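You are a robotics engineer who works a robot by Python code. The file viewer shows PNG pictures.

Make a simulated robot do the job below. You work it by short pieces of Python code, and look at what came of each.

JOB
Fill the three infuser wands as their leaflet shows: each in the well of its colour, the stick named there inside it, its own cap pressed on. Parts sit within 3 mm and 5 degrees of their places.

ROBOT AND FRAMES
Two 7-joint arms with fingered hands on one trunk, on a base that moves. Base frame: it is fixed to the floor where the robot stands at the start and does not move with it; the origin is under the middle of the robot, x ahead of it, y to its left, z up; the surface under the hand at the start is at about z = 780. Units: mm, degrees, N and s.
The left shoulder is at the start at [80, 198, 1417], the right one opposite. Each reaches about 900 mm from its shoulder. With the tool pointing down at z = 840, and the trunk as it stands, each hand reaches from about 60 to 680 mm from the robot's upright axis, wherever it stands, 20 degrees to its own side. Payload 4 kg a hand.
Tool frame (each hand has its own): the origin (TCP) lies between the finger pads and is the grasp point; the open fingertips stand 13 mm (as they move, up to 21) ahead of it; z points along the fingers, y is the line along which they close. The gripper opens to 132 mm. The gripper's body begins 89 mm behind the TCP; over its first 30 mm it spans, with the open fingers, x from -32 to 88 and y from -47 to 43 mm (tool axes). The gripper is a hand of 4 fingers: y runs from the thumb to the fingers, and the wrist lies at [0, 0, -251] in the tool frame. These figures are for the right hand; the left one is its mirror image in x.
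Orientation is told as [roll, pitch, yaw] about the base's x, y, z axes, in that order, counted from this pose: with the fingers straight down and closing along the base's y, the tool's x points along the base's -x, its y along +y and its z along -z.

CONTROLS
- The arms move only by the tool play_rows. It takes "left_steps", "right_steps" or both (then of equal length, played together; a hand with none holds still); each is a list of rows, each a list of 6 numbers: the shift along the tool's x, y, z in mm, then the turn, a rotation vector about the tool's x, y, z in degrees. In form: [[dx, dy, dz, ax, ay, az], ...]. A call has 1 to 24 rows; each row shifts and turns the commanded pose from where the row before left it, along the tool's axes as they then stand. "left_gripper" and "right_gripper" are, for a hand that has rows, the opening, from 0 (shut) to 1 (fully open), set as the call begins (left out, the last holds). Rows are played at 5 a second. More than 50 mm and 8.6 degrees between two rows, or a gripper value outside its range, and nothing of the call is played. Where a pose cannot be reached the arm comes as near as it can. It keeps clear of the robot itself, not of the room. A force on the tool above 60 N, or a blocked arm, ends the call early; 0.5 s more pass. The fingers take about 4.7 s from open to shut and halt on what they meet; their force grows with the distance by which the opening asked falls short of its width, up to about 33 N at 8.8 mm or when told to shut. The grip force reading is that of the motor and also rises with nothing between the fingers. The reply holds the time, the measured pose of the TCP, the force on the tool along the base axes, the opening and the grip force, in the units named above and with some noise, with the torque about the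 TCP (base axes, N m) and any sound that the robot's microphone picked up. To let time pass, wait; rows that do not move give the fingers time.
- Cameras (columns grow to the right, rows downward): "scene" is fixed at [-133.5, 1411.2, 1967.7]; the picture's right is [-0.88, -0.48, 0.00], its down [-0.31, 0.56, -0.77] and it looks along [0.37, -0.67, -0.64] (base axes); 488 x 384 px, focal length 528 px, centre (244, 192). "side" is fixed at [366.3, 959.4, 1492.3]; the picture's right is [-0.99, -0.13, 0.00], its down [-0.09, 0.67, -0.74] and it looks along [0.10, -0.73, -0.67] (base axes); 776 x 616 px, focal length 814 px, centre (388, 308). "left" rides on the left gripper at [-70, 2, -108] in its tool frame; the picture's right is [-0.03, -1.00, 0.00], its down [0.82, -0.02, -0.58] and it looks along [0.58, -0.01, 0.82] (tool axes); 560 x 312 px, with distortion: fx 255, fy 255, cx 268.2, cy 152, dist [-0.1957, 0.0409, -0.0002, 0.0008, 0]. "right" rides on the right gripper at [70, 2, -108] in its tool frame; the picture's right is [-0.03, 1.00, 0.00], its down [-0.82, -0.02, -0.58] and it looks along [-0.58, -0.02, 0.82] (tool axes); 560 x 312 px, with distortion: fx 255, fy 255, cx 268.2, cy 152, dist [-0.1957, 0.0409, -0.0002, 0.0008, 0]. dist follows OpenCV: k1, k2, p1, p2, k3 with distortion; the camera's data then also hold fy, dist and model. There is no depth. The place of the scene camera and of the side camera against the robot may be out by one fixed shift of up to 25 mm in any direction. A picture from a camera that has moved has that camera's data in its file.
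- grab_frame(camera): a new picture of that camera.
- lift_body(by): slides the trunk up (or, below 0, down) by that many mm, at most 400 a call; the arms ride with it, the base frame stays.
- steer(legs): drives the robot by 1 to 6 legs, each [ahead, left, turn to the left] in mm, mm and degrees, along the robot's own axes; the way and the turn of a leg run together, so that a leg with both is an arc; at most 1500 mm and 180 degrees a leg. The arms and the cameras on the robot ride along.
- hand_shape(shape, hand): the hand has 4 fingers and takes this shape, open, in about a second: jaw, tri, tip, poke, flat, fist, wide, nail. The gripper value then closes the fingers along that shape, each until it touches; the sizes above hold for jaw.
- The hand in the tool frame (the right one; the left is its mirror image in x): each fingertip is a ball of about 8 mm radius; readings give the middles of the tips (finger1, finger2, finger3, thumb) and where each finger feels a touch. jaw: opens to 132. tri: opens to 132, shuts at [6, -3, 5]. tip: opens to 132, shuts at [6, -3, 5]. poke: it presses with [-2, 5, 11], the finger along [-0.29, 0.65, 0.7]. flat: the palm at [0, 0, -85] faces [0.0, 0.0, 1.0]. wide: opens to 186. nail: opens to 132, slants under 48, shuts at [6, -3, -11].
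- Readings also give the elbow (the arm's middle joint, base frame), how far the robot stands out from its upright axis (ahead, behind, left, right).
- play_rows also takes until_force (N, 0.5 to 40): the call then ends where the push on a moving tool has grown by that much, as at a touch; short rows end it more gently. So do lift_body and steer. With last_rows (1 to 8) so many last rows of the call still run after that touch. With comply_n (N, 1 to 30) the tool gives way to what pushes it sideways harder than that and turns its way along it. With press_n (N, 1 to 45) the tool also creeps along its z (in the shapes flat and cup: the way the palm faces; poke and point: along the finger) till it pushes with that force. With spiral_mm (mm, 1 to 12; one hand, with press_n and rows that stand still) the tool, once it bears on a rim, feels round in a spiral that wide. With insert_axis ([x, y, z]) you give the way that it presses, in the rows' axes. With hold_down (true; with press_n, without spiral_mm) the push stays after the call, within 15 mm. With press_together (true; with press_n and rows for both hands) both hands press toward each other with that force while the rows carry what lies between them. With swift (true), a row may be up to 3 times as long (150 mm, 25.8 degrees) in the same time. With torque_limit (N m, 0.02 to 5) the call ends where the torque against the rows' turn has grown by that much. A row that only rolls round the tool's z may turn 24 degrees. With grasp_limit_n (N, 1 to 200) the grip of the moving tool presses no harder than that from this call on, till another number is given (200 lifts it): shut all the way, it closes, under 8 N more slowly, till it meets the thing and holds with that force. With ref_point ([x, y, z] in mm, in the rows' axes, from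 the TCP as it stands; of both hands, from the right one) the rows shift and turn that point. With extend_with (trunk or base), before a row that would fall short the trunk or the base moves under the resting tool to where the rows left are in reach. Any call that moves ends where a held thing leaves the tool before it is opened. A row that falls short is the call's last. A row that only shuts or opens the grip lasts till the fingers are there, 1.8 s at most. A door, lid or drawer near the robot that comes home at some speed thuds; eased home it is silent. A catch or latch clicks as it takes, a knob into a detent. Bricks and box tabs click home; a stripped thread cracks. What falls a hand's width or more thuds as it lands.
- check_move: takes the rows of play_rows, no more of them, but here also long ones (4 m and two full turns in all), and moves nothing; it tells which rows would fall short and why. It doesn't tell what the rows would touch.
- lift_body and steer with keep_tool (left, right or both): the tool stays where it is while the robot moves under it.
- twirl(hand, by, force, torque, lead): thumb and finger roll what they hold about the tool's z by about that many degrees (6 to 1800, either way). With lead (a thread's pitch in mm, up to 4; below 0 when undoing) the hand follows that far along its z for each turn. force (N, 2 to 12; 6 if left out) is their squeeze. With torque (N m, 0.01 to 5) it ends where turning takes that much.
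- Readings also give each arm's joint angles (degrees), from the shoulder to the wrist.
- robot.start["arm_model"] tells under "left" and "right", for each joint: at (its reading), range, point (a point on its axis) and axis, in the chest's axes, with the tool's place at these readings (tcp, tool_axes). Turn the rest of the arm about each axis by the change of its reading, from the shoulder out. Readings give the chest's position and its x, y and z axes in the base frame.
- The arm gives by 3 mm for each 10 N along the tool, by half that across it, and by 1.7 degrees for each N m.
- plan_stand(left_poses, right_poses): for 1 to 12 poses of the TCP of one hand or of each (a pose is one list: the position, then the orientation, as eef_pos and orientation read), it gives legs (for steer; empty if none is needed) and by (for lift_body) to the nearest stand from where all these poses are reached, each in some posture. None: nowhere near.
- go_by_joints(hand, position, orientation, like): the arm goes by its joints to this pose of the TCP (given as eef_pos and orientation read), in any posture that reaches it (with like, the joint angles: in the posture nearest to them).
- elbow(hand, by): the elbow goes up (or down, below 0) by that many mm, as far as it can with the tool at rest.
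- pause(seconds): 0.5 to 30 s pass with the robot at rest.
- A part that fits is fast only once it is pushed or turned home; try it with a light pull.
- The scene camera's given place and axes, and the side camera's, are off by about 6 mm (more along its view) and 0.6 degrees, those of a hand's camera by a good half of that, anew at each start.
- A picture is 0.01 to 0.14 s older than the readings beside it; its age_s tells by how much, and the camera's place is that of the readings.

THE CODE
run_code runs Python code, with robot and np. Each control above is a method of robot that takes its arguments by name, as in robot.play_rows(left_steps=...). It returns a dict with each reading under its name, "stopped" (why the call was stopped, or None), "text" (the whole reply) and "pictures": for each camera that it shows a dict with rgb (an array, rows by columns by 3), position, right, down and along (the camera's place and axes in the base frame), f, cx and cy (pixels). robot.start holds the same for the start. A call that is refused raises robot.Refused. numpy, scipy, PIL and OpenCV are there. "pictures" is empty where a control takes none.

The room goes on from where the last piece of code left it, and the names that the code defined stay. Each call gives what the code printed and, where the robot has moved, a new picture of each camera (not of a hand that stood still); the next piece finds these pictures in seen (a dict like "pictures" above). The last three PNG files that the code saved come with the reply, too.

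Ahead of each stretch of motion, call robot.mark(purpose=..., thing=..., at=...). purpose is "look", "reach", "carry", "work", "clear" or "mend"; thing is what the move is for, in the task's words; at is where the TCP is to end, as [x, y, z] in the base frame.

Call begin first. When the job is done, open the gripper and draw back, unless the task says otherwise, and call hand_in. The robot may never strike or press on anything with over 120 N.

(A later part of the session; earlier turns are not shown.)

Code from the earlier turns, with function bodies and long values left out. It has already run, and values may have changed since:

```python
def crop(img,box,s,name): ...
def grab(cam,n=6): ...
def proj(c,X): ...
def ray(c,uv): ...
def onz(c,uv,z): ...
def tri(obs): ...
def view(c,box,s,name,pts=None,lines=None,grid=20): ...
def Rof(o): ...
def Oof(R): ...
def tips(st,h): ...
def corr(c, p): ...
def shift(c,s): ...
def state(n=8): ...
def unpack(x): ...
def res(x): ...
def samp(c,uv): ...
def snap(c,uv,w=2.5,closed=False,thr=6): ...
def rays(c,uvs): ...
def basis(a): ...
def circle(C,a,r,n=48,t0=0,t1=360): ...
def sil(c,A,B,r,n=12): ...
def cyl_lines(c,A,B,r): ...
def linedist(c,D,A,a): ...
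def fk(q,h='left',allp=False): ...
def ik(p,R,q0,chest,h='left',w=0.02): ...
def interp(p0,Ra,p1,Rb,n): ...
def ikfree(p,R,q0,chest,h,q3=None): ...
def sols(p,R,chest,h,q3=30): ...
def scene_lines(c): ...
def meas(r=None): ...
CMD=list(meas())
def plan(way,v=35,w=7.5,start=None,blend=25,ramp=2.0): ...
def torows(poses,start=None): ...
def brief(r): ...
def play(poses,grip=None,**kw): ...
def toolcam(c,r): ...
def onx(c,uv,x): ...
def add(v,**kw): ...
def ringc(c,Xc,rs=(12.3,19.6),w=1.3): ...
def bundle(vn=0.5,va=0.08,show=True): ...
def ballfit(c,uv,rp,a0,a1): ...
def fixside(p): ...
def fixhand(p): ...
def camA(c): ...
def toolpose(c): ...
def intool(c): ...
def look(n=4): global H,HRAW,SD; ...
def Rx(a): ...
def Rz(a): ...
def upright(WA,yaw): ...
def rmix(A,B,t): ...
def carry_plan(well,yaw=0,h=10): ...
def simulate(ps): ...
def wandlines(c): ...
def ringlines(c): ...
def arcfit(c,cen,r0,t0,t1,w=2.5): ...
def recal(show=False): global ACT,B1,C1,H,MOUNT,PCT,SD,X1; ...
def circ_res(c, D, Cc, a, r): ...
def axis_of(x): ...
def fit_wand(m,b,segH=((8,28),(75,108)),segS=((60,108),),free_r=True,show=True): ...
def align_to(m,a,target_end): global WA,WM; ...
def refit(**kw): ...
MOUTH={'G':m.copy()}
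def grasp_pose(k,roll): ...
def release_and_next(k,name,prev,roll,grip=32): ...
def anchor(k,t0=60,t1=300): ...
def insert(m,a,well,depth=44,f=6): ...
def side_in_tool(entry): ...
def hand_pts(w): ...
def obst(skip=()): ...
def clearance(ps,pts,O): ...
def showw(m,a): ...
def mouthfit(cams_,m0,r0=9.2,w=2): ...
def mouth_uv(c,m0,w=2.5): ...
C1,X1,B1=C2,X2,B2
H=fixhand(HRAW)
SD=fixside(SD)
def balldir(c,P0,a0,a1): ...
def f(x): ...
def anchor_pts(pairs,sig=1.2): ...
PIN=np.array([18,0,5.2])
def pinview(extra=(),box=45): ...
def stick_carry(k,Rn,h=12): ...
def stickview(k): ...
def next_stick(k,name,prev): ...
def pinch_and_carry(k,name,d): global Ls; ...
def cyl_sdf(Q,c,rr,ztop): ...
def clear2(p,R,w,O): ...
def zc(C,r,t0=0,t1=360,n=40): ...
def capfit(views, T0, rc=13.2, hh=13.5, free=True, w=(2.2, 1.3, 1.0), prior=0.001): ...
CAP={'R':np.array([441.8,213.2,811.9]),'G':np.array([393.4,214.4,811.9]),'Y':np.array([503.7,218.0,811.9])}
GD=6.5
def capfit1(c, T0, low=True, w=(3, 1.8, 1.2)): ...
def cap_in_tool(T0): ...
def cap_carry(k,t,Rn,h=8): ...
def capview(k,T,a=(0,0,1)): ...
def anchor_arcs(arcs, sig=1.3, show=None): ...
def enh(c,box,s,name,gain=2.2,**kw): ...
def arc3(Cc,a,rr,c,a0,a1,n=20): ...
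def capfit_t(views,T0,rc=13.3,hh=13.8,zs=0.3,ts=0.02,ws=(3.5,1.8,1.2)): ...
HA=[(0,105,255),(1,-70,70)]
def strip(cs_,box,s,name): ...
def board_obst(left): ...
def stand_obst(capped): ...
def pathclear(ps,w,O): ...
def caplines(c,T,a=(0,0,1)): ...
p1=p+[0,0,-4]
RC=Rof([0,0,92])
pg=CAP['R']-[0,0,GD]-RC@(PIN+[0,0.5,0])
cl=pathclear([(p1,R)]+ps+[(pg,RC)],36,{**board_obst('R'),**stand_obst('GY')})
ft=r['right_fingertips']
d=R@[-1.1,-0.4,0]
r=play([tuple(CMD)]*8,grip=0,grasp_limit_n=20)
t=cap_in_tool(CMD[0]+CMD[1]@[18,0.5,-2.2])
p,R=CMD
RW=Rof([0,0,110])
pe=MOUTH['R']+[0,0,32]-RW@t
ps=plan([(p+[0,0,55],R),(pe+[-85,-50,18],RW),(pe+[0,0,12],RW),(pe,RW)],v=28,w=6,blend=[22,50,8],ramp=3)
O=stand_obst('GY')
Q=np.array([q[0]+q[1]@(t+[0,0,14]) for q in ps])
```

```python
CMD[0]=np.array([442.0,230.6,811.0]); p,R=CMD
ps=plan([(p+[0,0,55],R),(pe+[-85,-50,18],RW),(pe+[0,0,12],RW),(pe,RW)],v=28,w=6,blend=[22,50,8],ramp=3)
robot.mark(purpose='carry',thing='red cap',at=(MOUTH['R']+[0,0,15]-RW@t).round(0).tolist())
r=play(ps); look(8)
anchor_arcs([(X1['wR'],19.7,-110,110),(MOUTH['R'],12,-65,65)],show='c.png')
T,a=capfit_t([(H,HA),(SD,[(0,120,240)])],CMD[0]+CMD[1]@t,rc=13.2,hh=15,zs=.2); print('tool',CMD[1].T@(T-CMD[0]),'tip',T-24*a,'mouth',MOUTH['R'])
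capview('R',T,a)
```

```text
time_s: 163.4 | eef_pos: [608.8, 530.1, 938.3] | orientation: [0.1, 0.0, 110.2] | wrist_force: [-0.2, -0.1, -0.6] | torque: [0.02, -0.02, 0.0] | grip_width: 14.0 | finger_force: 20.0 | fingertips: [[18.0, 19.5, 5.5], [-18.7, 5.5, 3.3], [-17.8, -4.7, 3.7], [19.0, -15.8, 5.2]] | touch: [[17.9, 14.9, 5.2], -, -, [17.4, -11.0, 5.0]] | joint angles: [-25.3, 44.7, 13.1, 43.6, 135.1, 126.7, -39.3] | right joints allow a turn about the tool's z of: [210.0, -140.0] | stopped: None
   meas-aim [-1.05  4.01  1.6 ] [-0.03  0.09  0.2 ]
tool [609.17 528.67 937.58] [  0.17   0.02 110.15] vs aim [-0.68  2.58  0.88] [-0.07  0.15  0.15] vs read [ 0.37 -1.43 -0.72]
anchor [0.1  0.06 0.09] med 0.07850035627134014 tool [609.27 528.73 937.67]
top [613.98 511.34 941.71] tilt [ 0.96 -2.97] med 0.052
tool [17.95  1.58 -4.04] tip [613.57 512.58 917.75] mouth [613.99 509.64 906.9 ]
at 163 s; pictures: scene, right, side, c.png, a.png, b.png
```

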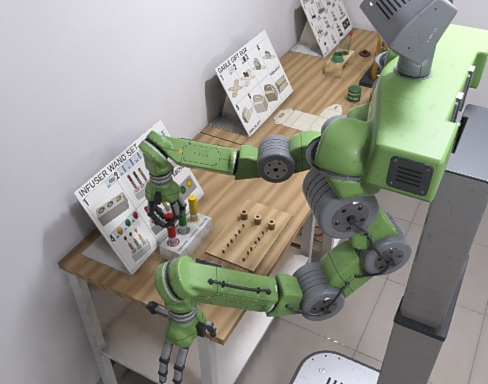

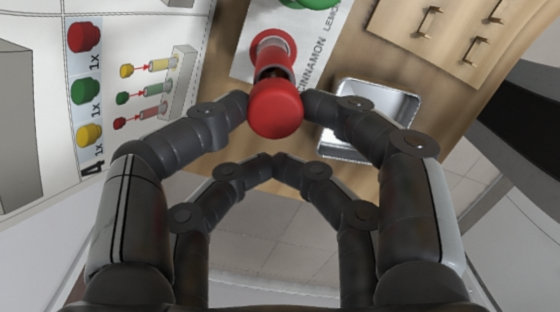

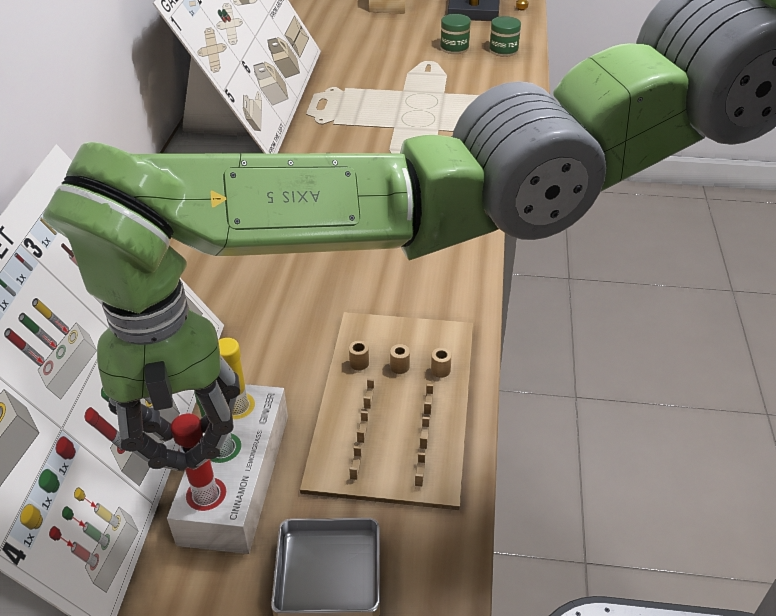

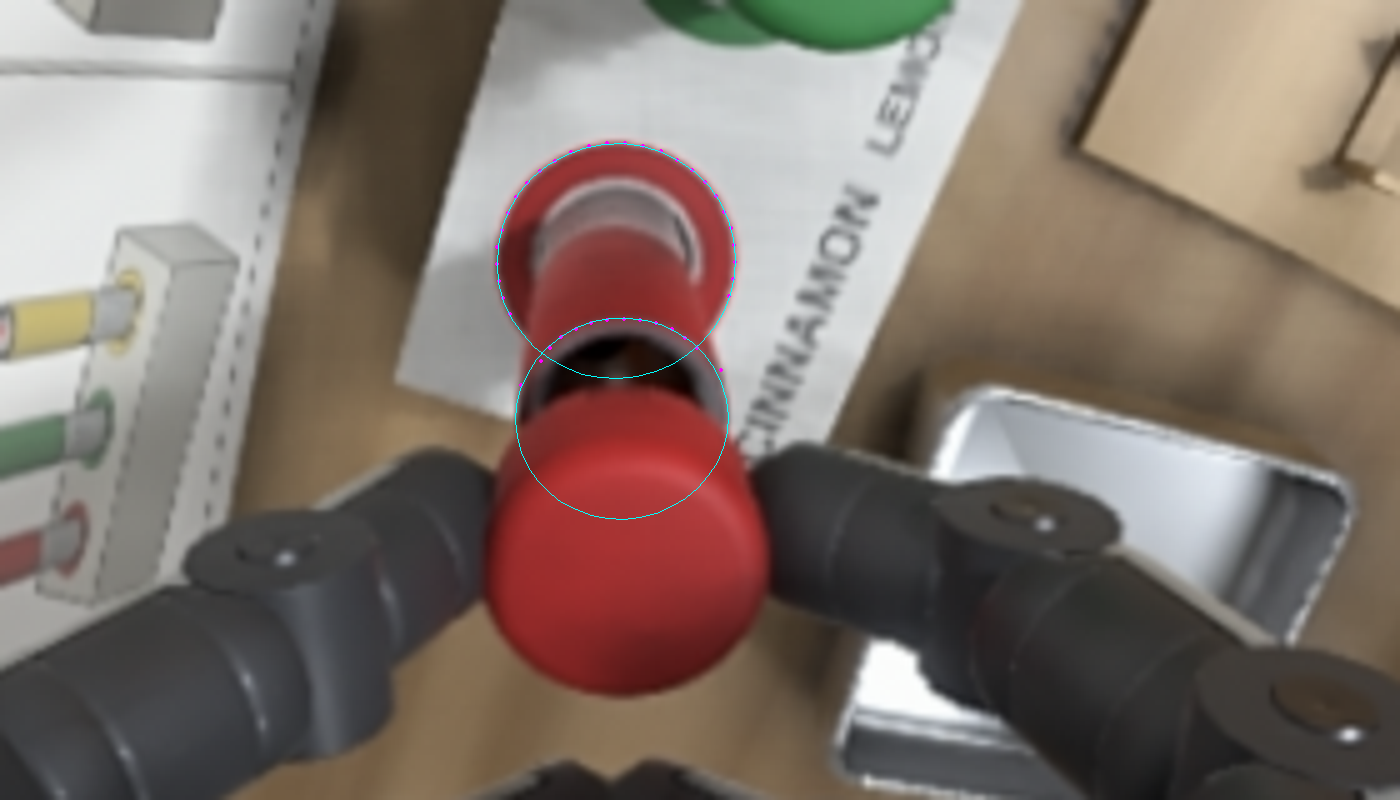

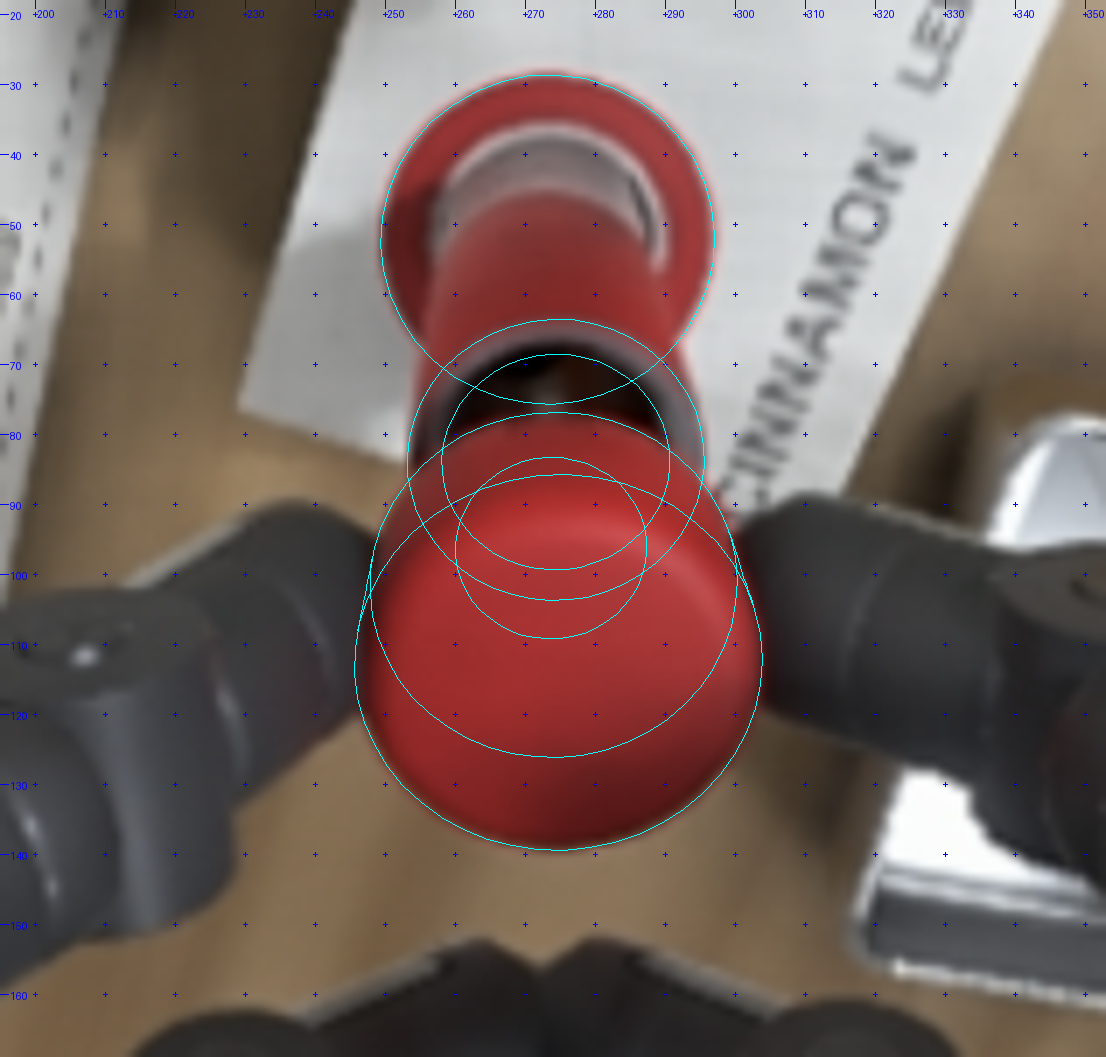

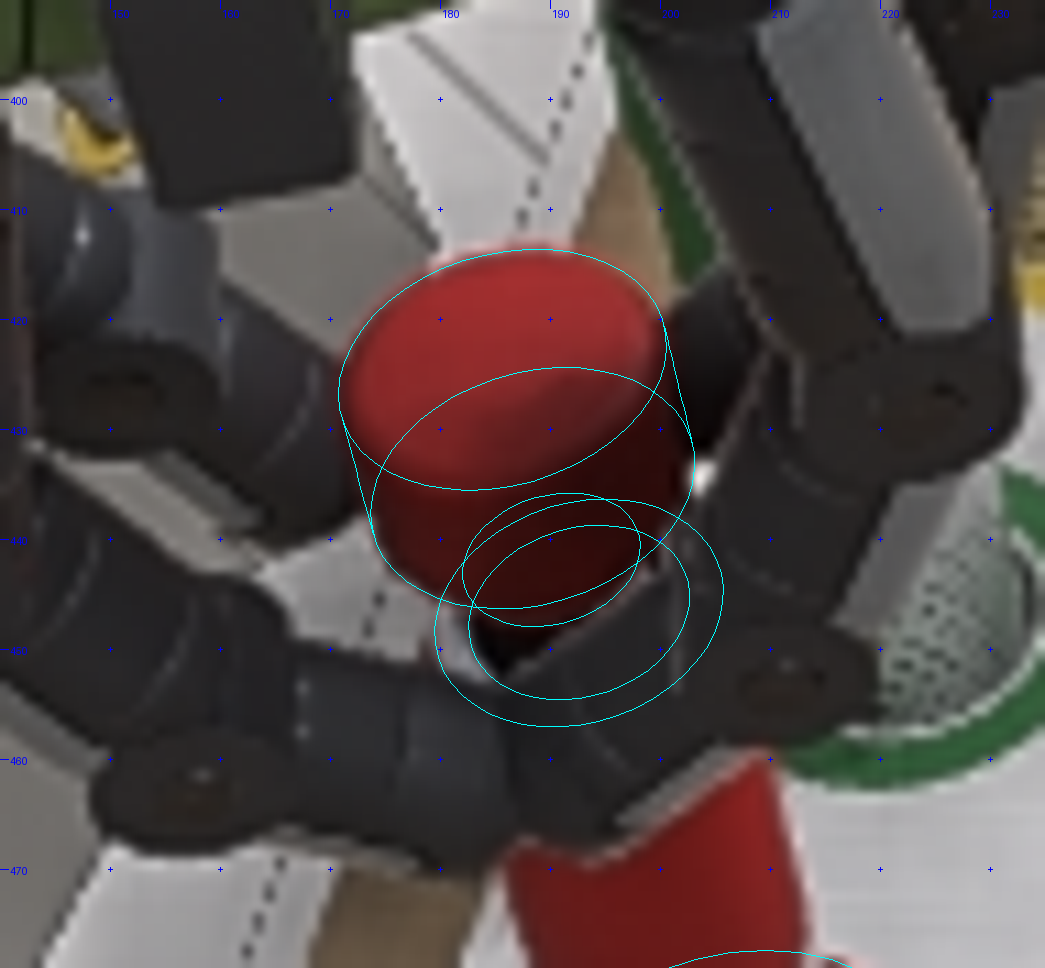

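```python
p,R=CMD; d=np.array([0.1,-2.2,0])
r=play(plan([(p+d+[0,0,-5],R),(p+d+[0,0,-26],R)],v=2.4,blend=1,ramp=1),until_force=15)
SDa=fixside(grab('side',6)); view(SDa,(160,405,235,520),8,'a.png',lines=caplines(SDa,MOUTH['R']+[0,0,15.5])[:4],grid=10)
```

```text
time_s: 166.3 | eef_pos: [610.0, 528.2, 916.1] | orientation: [-0.7, 0.3, 110.2] | wrist_force: [0.0, -0.8, 12.4] | torque: [-0.25, -0.04, -0.01] | grip_width: 14.4 | finger_force: 20.0 | fingertips: [[17.7, 18.9, 4.1], [-18.7, 5.5, 3.3], [-17.8, -4.7, 3.7], [19.4, -16.1, 3.9]] | touch: [[18.2, 15.0, 4.2], -, -, [17.9, -11.8, 5.1]] | joint angles: [-25.2, 45.1, 10.3, 43.2, 138.0, 121.3, -36.2] | right joints allow a turn about the tool's z of: [210.0, -140.0] | heard: snap | stopped: None
   meas-aim [0.63 1.67 4.43] [ 0.03 -0.91  0.05]
at 166 s; pictures: scene, right, side, a.png
```

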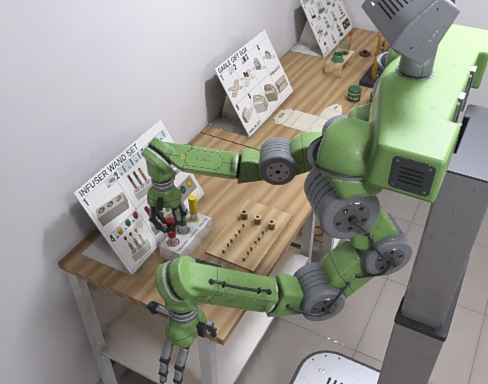

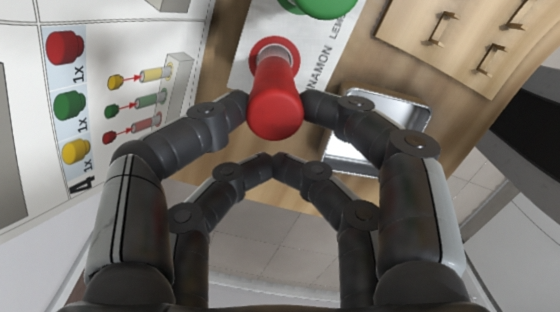

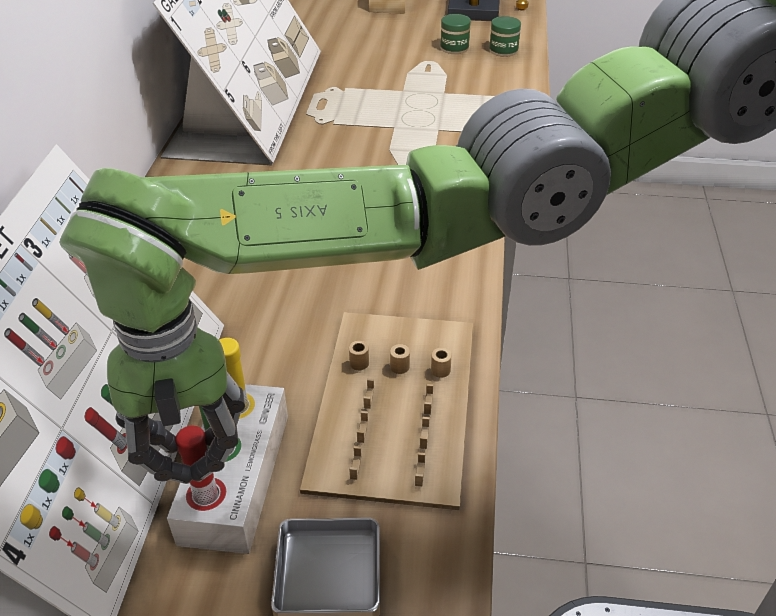

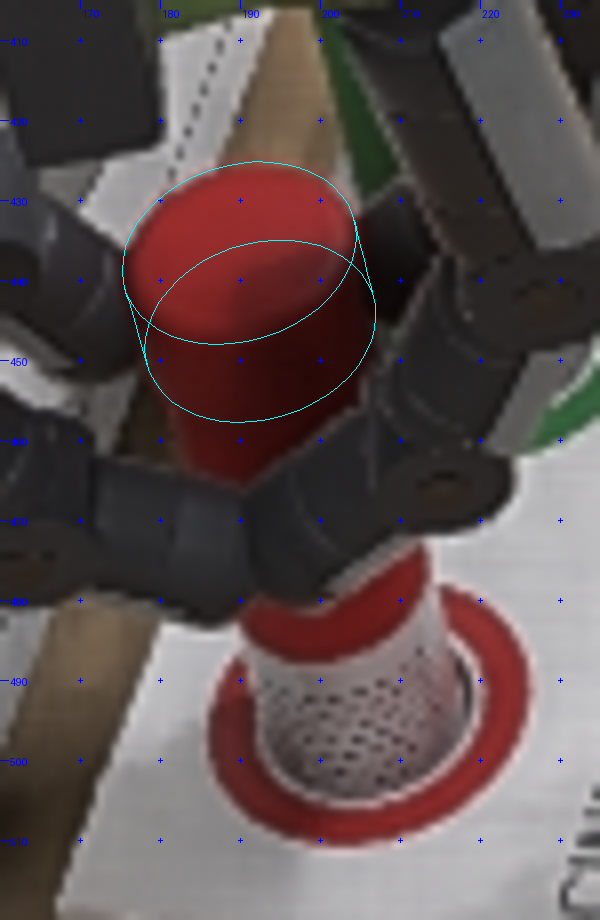

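```python
q,R=CMD
robot.mark(purpose='work',thing='red cap',at=(q+[0,0,12]).round(0).tolist())
r=play([(q+[0,0,s],R) for s in (4,8,10.5,12.5)])
SDc=fixside(grab('side',6)); strip([SDa,SDc],(165,410,235,520),8,'a.png')
```

```text
time_s: 167.4 | eef_pos: [608.7, 526.6, 921.8] | orientation: [-0.2, -0.1, 110.3] | wrist_force: [0.1, -0.3, -1.1] | torque: [0.0, 0.0, 0.0] | grip_width: 14.1 | finger_force: 19.8 | fingertips: [[17.7, 18.9, 4.1], [-18.7, 5.5, 3.3], [-17.8, -4.7, 3.7], [19.4, -16.1, 3.9]] | touch: [[17.6, 14.5, 5.5], -, -, [17.6, -11.9, 6.0]] | joint angles: [-25.1, 44.1, 11.7, 44.0, 137.0, 123.6, -37.6] | right joints allow a turn about the tool's z of: [210.0, -140.0] | stopped: None
   meas-aim [-0.67  0.07 -2.37] [ 0.24 -0.3   0.15]
at 167 s; pictures: scene, right, side, a.png
```

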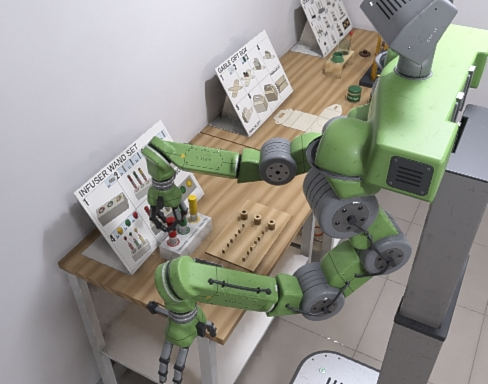

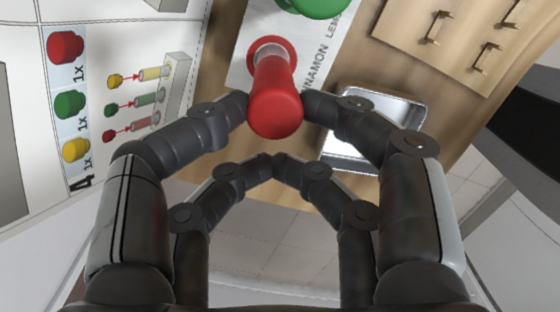

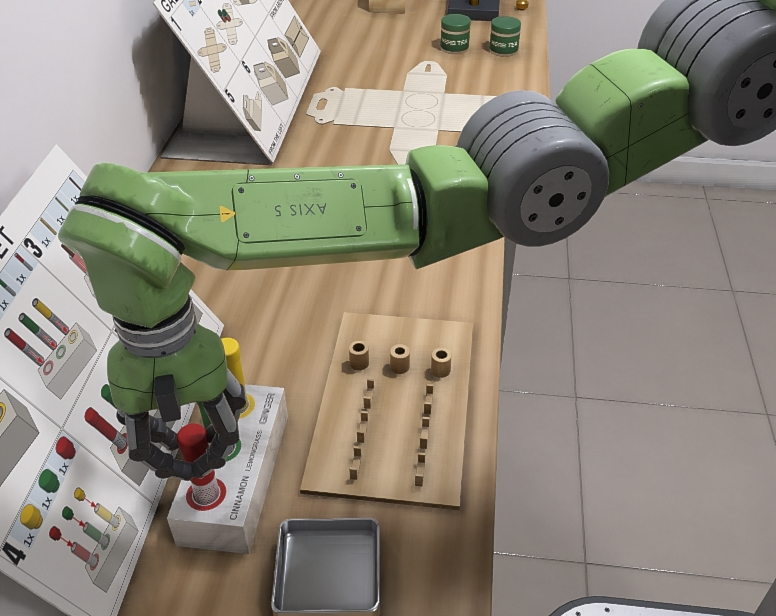

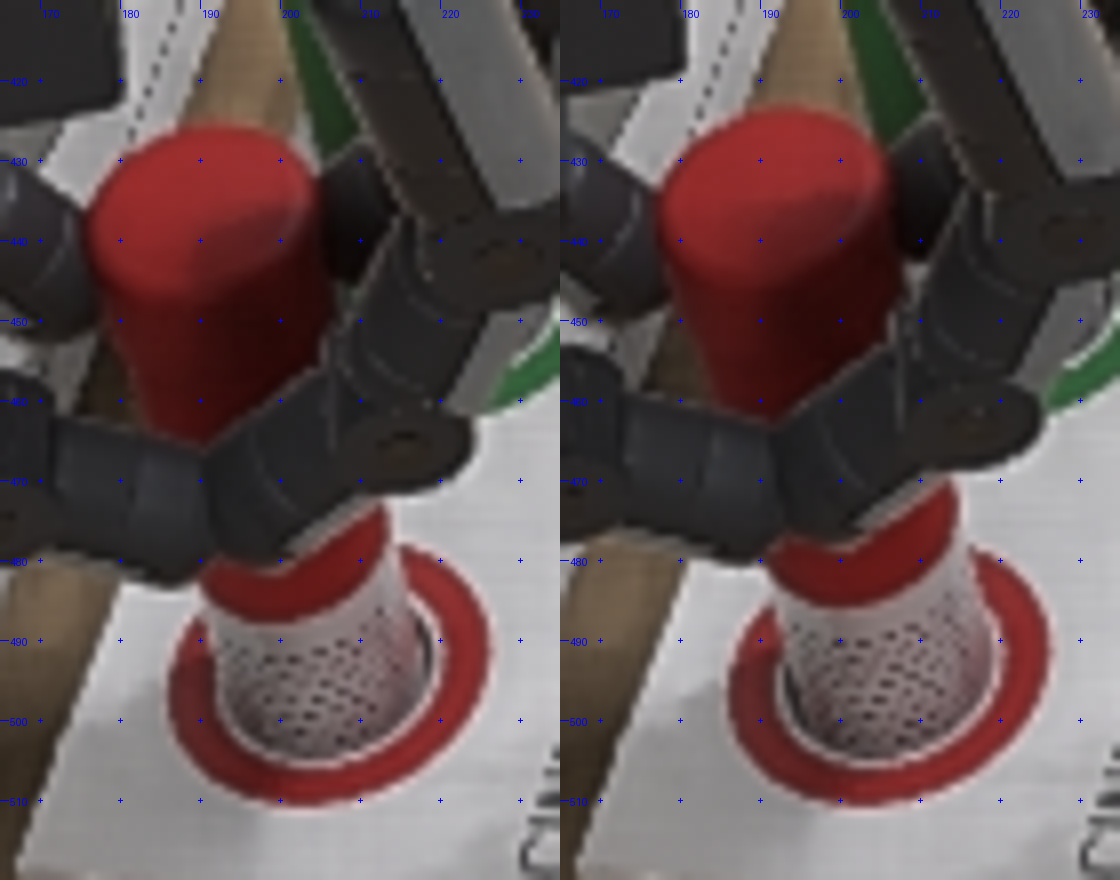

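```python
p,R=CMD
robot.mark(purpose='clear',thing='red cap',at=[480,420,1000])
r=play([(p+[0.3,0.2,-2],R),(p+[0.5,0.4,-3.8],R)])
r=play([tuple(CMD)],grip=42)
ft=r['right_fingertips']
if ft[0][1]-ft[3][1]>50:
    p,R=CMD
    r=play(plan([(p+[0,0,60],R),([480,420,1000],R)],v=24,blend=25,ramp=3),grip=132)
    look(8)
    L=[]
    for k in 'YGR':
        T0=X1['w'+k]+[0,0,91.2]
        Tt=capfit([(SD,False)],T0,rc=13.2,hh=15,free=False,w=(2.2,1.3,1.0),prior=np.array([1e-3,1e-3,30]))[:3]
        print(k,'cap top against the well axis',Tt-T0)
        v=SD['position']-T0; az=np.degrees(np.arctan2(v[1],v[0]))
        L+=[proj(SD,zc(T0-[0,0,.6],13.2)),proj(SD,zc(X1['w'+k]+[0,0,26.4],12,az-80,az+80)),proj(SD,zc(X1['w'+k],19.7,az-110,az+110))]
    view(SD,(160,325,295,560),5.5,'a.png',lines=L,grid=0); view(SD,(160,325,295,560),5.5,'b.png',grid=0)
```

```text
time_s: 168.0 | eef_pos: [610.1, 527.0, 918.2] | orientation: [-0.2, -0.1, 110.3] | wrist_force: [0.1, 0.0, 1.9] | torque: [0.03, 0.01, -0.02] | grip_width: 14.1 | finger_force: 19.7 | fingertips: [[17.7, 18.9, 4.1], [-18.7, 5.5, 3.3], [-17.8, -4.7, 3.7], [19.4, -16.1, 3.9]] | touch: [[18.8, 14.9, 4.7], -, -, [17.9, -12.7, 4.4]] | joint angles: [-25.1, 44.6, 11.0, 43.5, 137.6, 122.5, -37.0] | right joints allow a turn about the tool's z of: [210.0, -140.0] | stopped: None
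   meas-aim [ 0.23  0.07 -2.17] [ 0.24 -0.3   0.15]
time_s: 169.5 | eef_pos: [609.3, 528.1, 918.3] | orientation: [-0.1, -0.1, 110.3] | wrist_force: [0.0, 0.4, -0.1] | mean force: [0.02, -0.17, 0.94] | torque: [0.0, 0.01, 0.01] | grip_width: 43.4 | finger_force: 0.1 | fingertips: [[17.5, 30.1, 4.6], [-18.7, 29.4, 4.2], [-18.5, -28.8, 4.9], [18.9, -29.1, 4.9]] | joint angles: [-25.1, 44.6, 10.9, 43.5, 137.7, 122.4, -37.0] | right joints allow a turn about the tool's z of: [210.0, -140.0] | stopped: None
   meas-aim [-0.57  1.17 -2.07] [ 0.2  -0.21  0.15]
time_s: 172.4 | eef_pos: [477.7, 419.7, 996.6] | orientation: [-0.2, -0.1, 110.2] | wrist_force: [1.0, -0.5, 0.1] | torque: [-0.03, -0.03, -0.02] | grip_width: 132.0 | finger_force: 0.1 | fingertips: [[17.4, 73.4, 4.2], [-18.4, 74.4, 4.8], [-17.2, -73.8, 5.4], [19.2, -73.7, 5.1]] | joint angles: [-19.7, -10.5, 75.2, 54.0, 104.8, 165.0, -75.3] | right joints allow a turn about the tool's z of: [240.0, -110.0] | stopped: None
   meas-aim [-2.3 -0.3 -3.4] [ 0.24 -0.3   0.05]
tool [478.79 418.94 998.3 ] [ -0.21  -0.07 110.22] vs aim [-1.21 -1.06 -1.7 ] [ 0.21 -0.32  0.07] vs read [ 1.09 -0.76  1.7 ]
Y cap top against the well axis [-0.38 -0.45 -0.  ]
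G cap top against the well axis [0.77 0.13 0.  ]
R cap top against the well axis [-0.7  -0.68  0.  ]
at 172 s; pictures: scene, right, side, a.png, b.png
```

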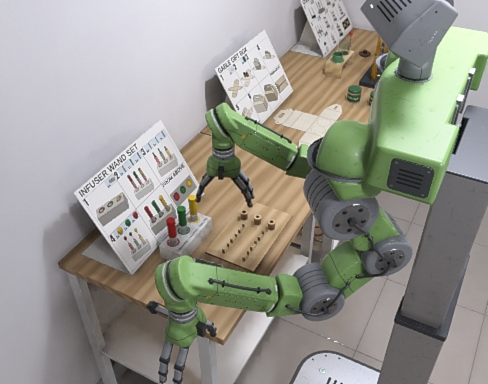

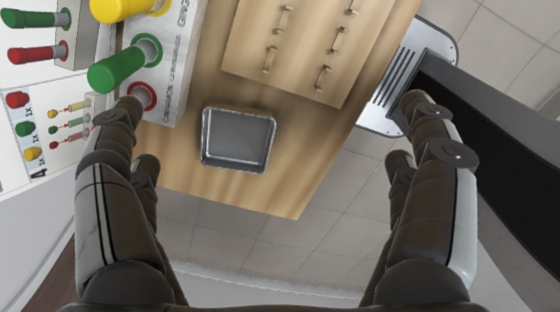

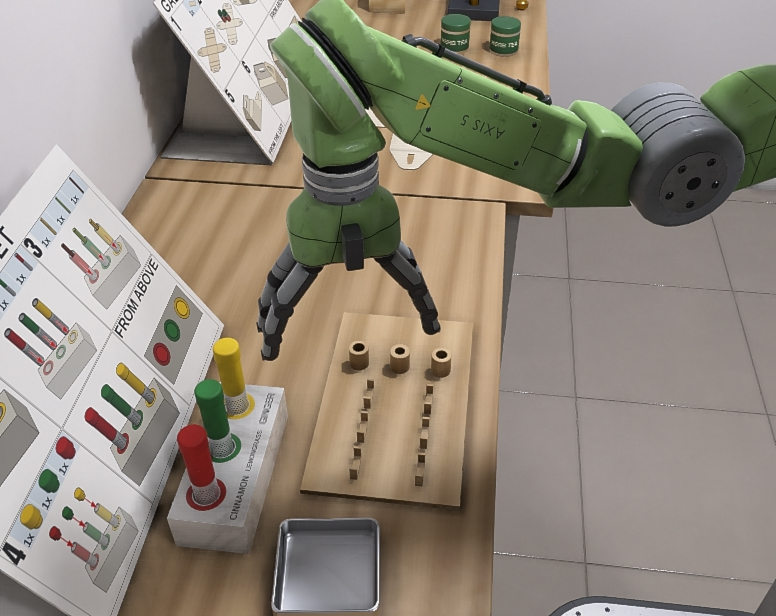

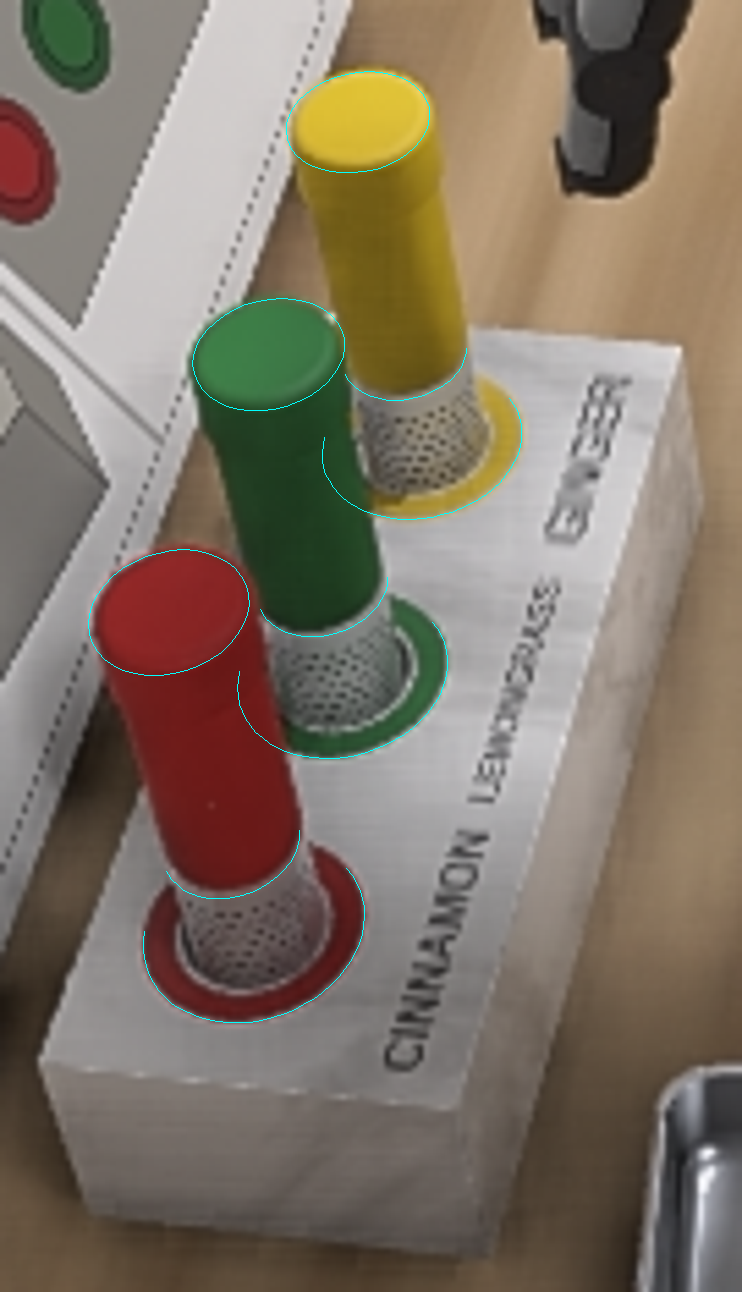

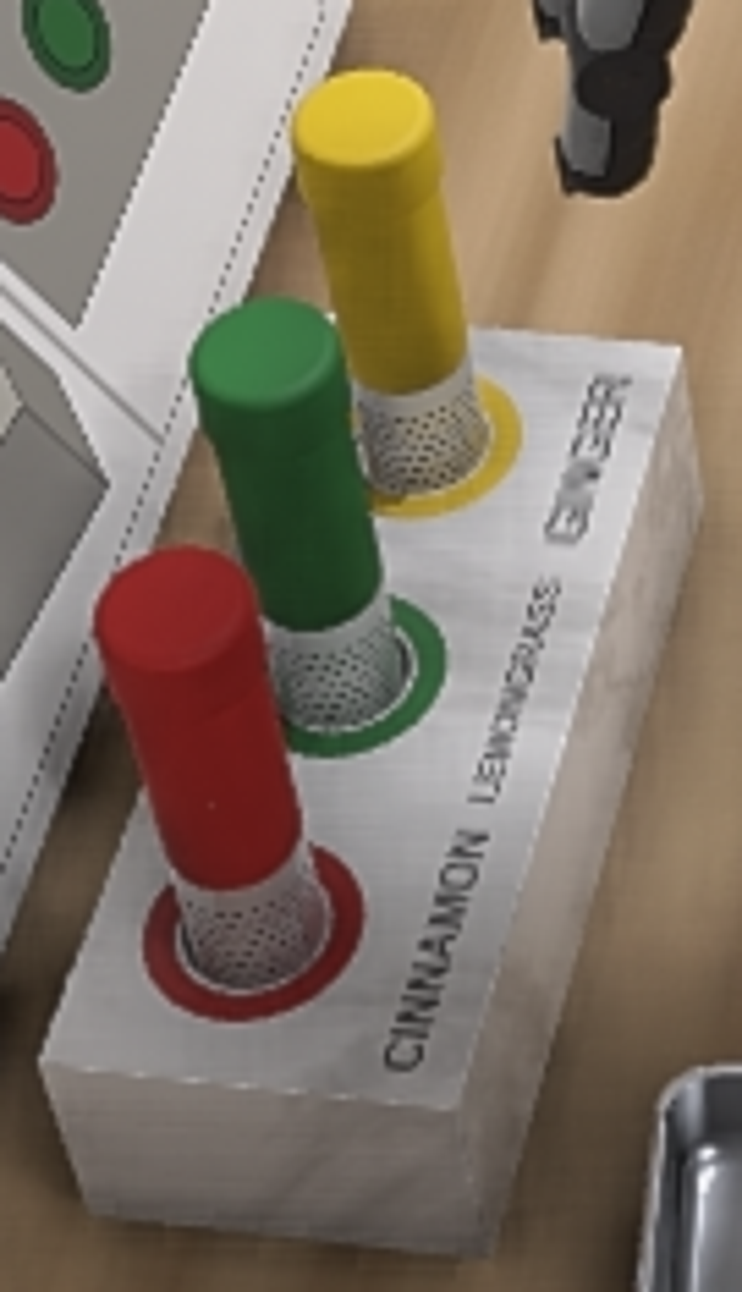

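Request:
hand_in()

```text
Handed in.
```

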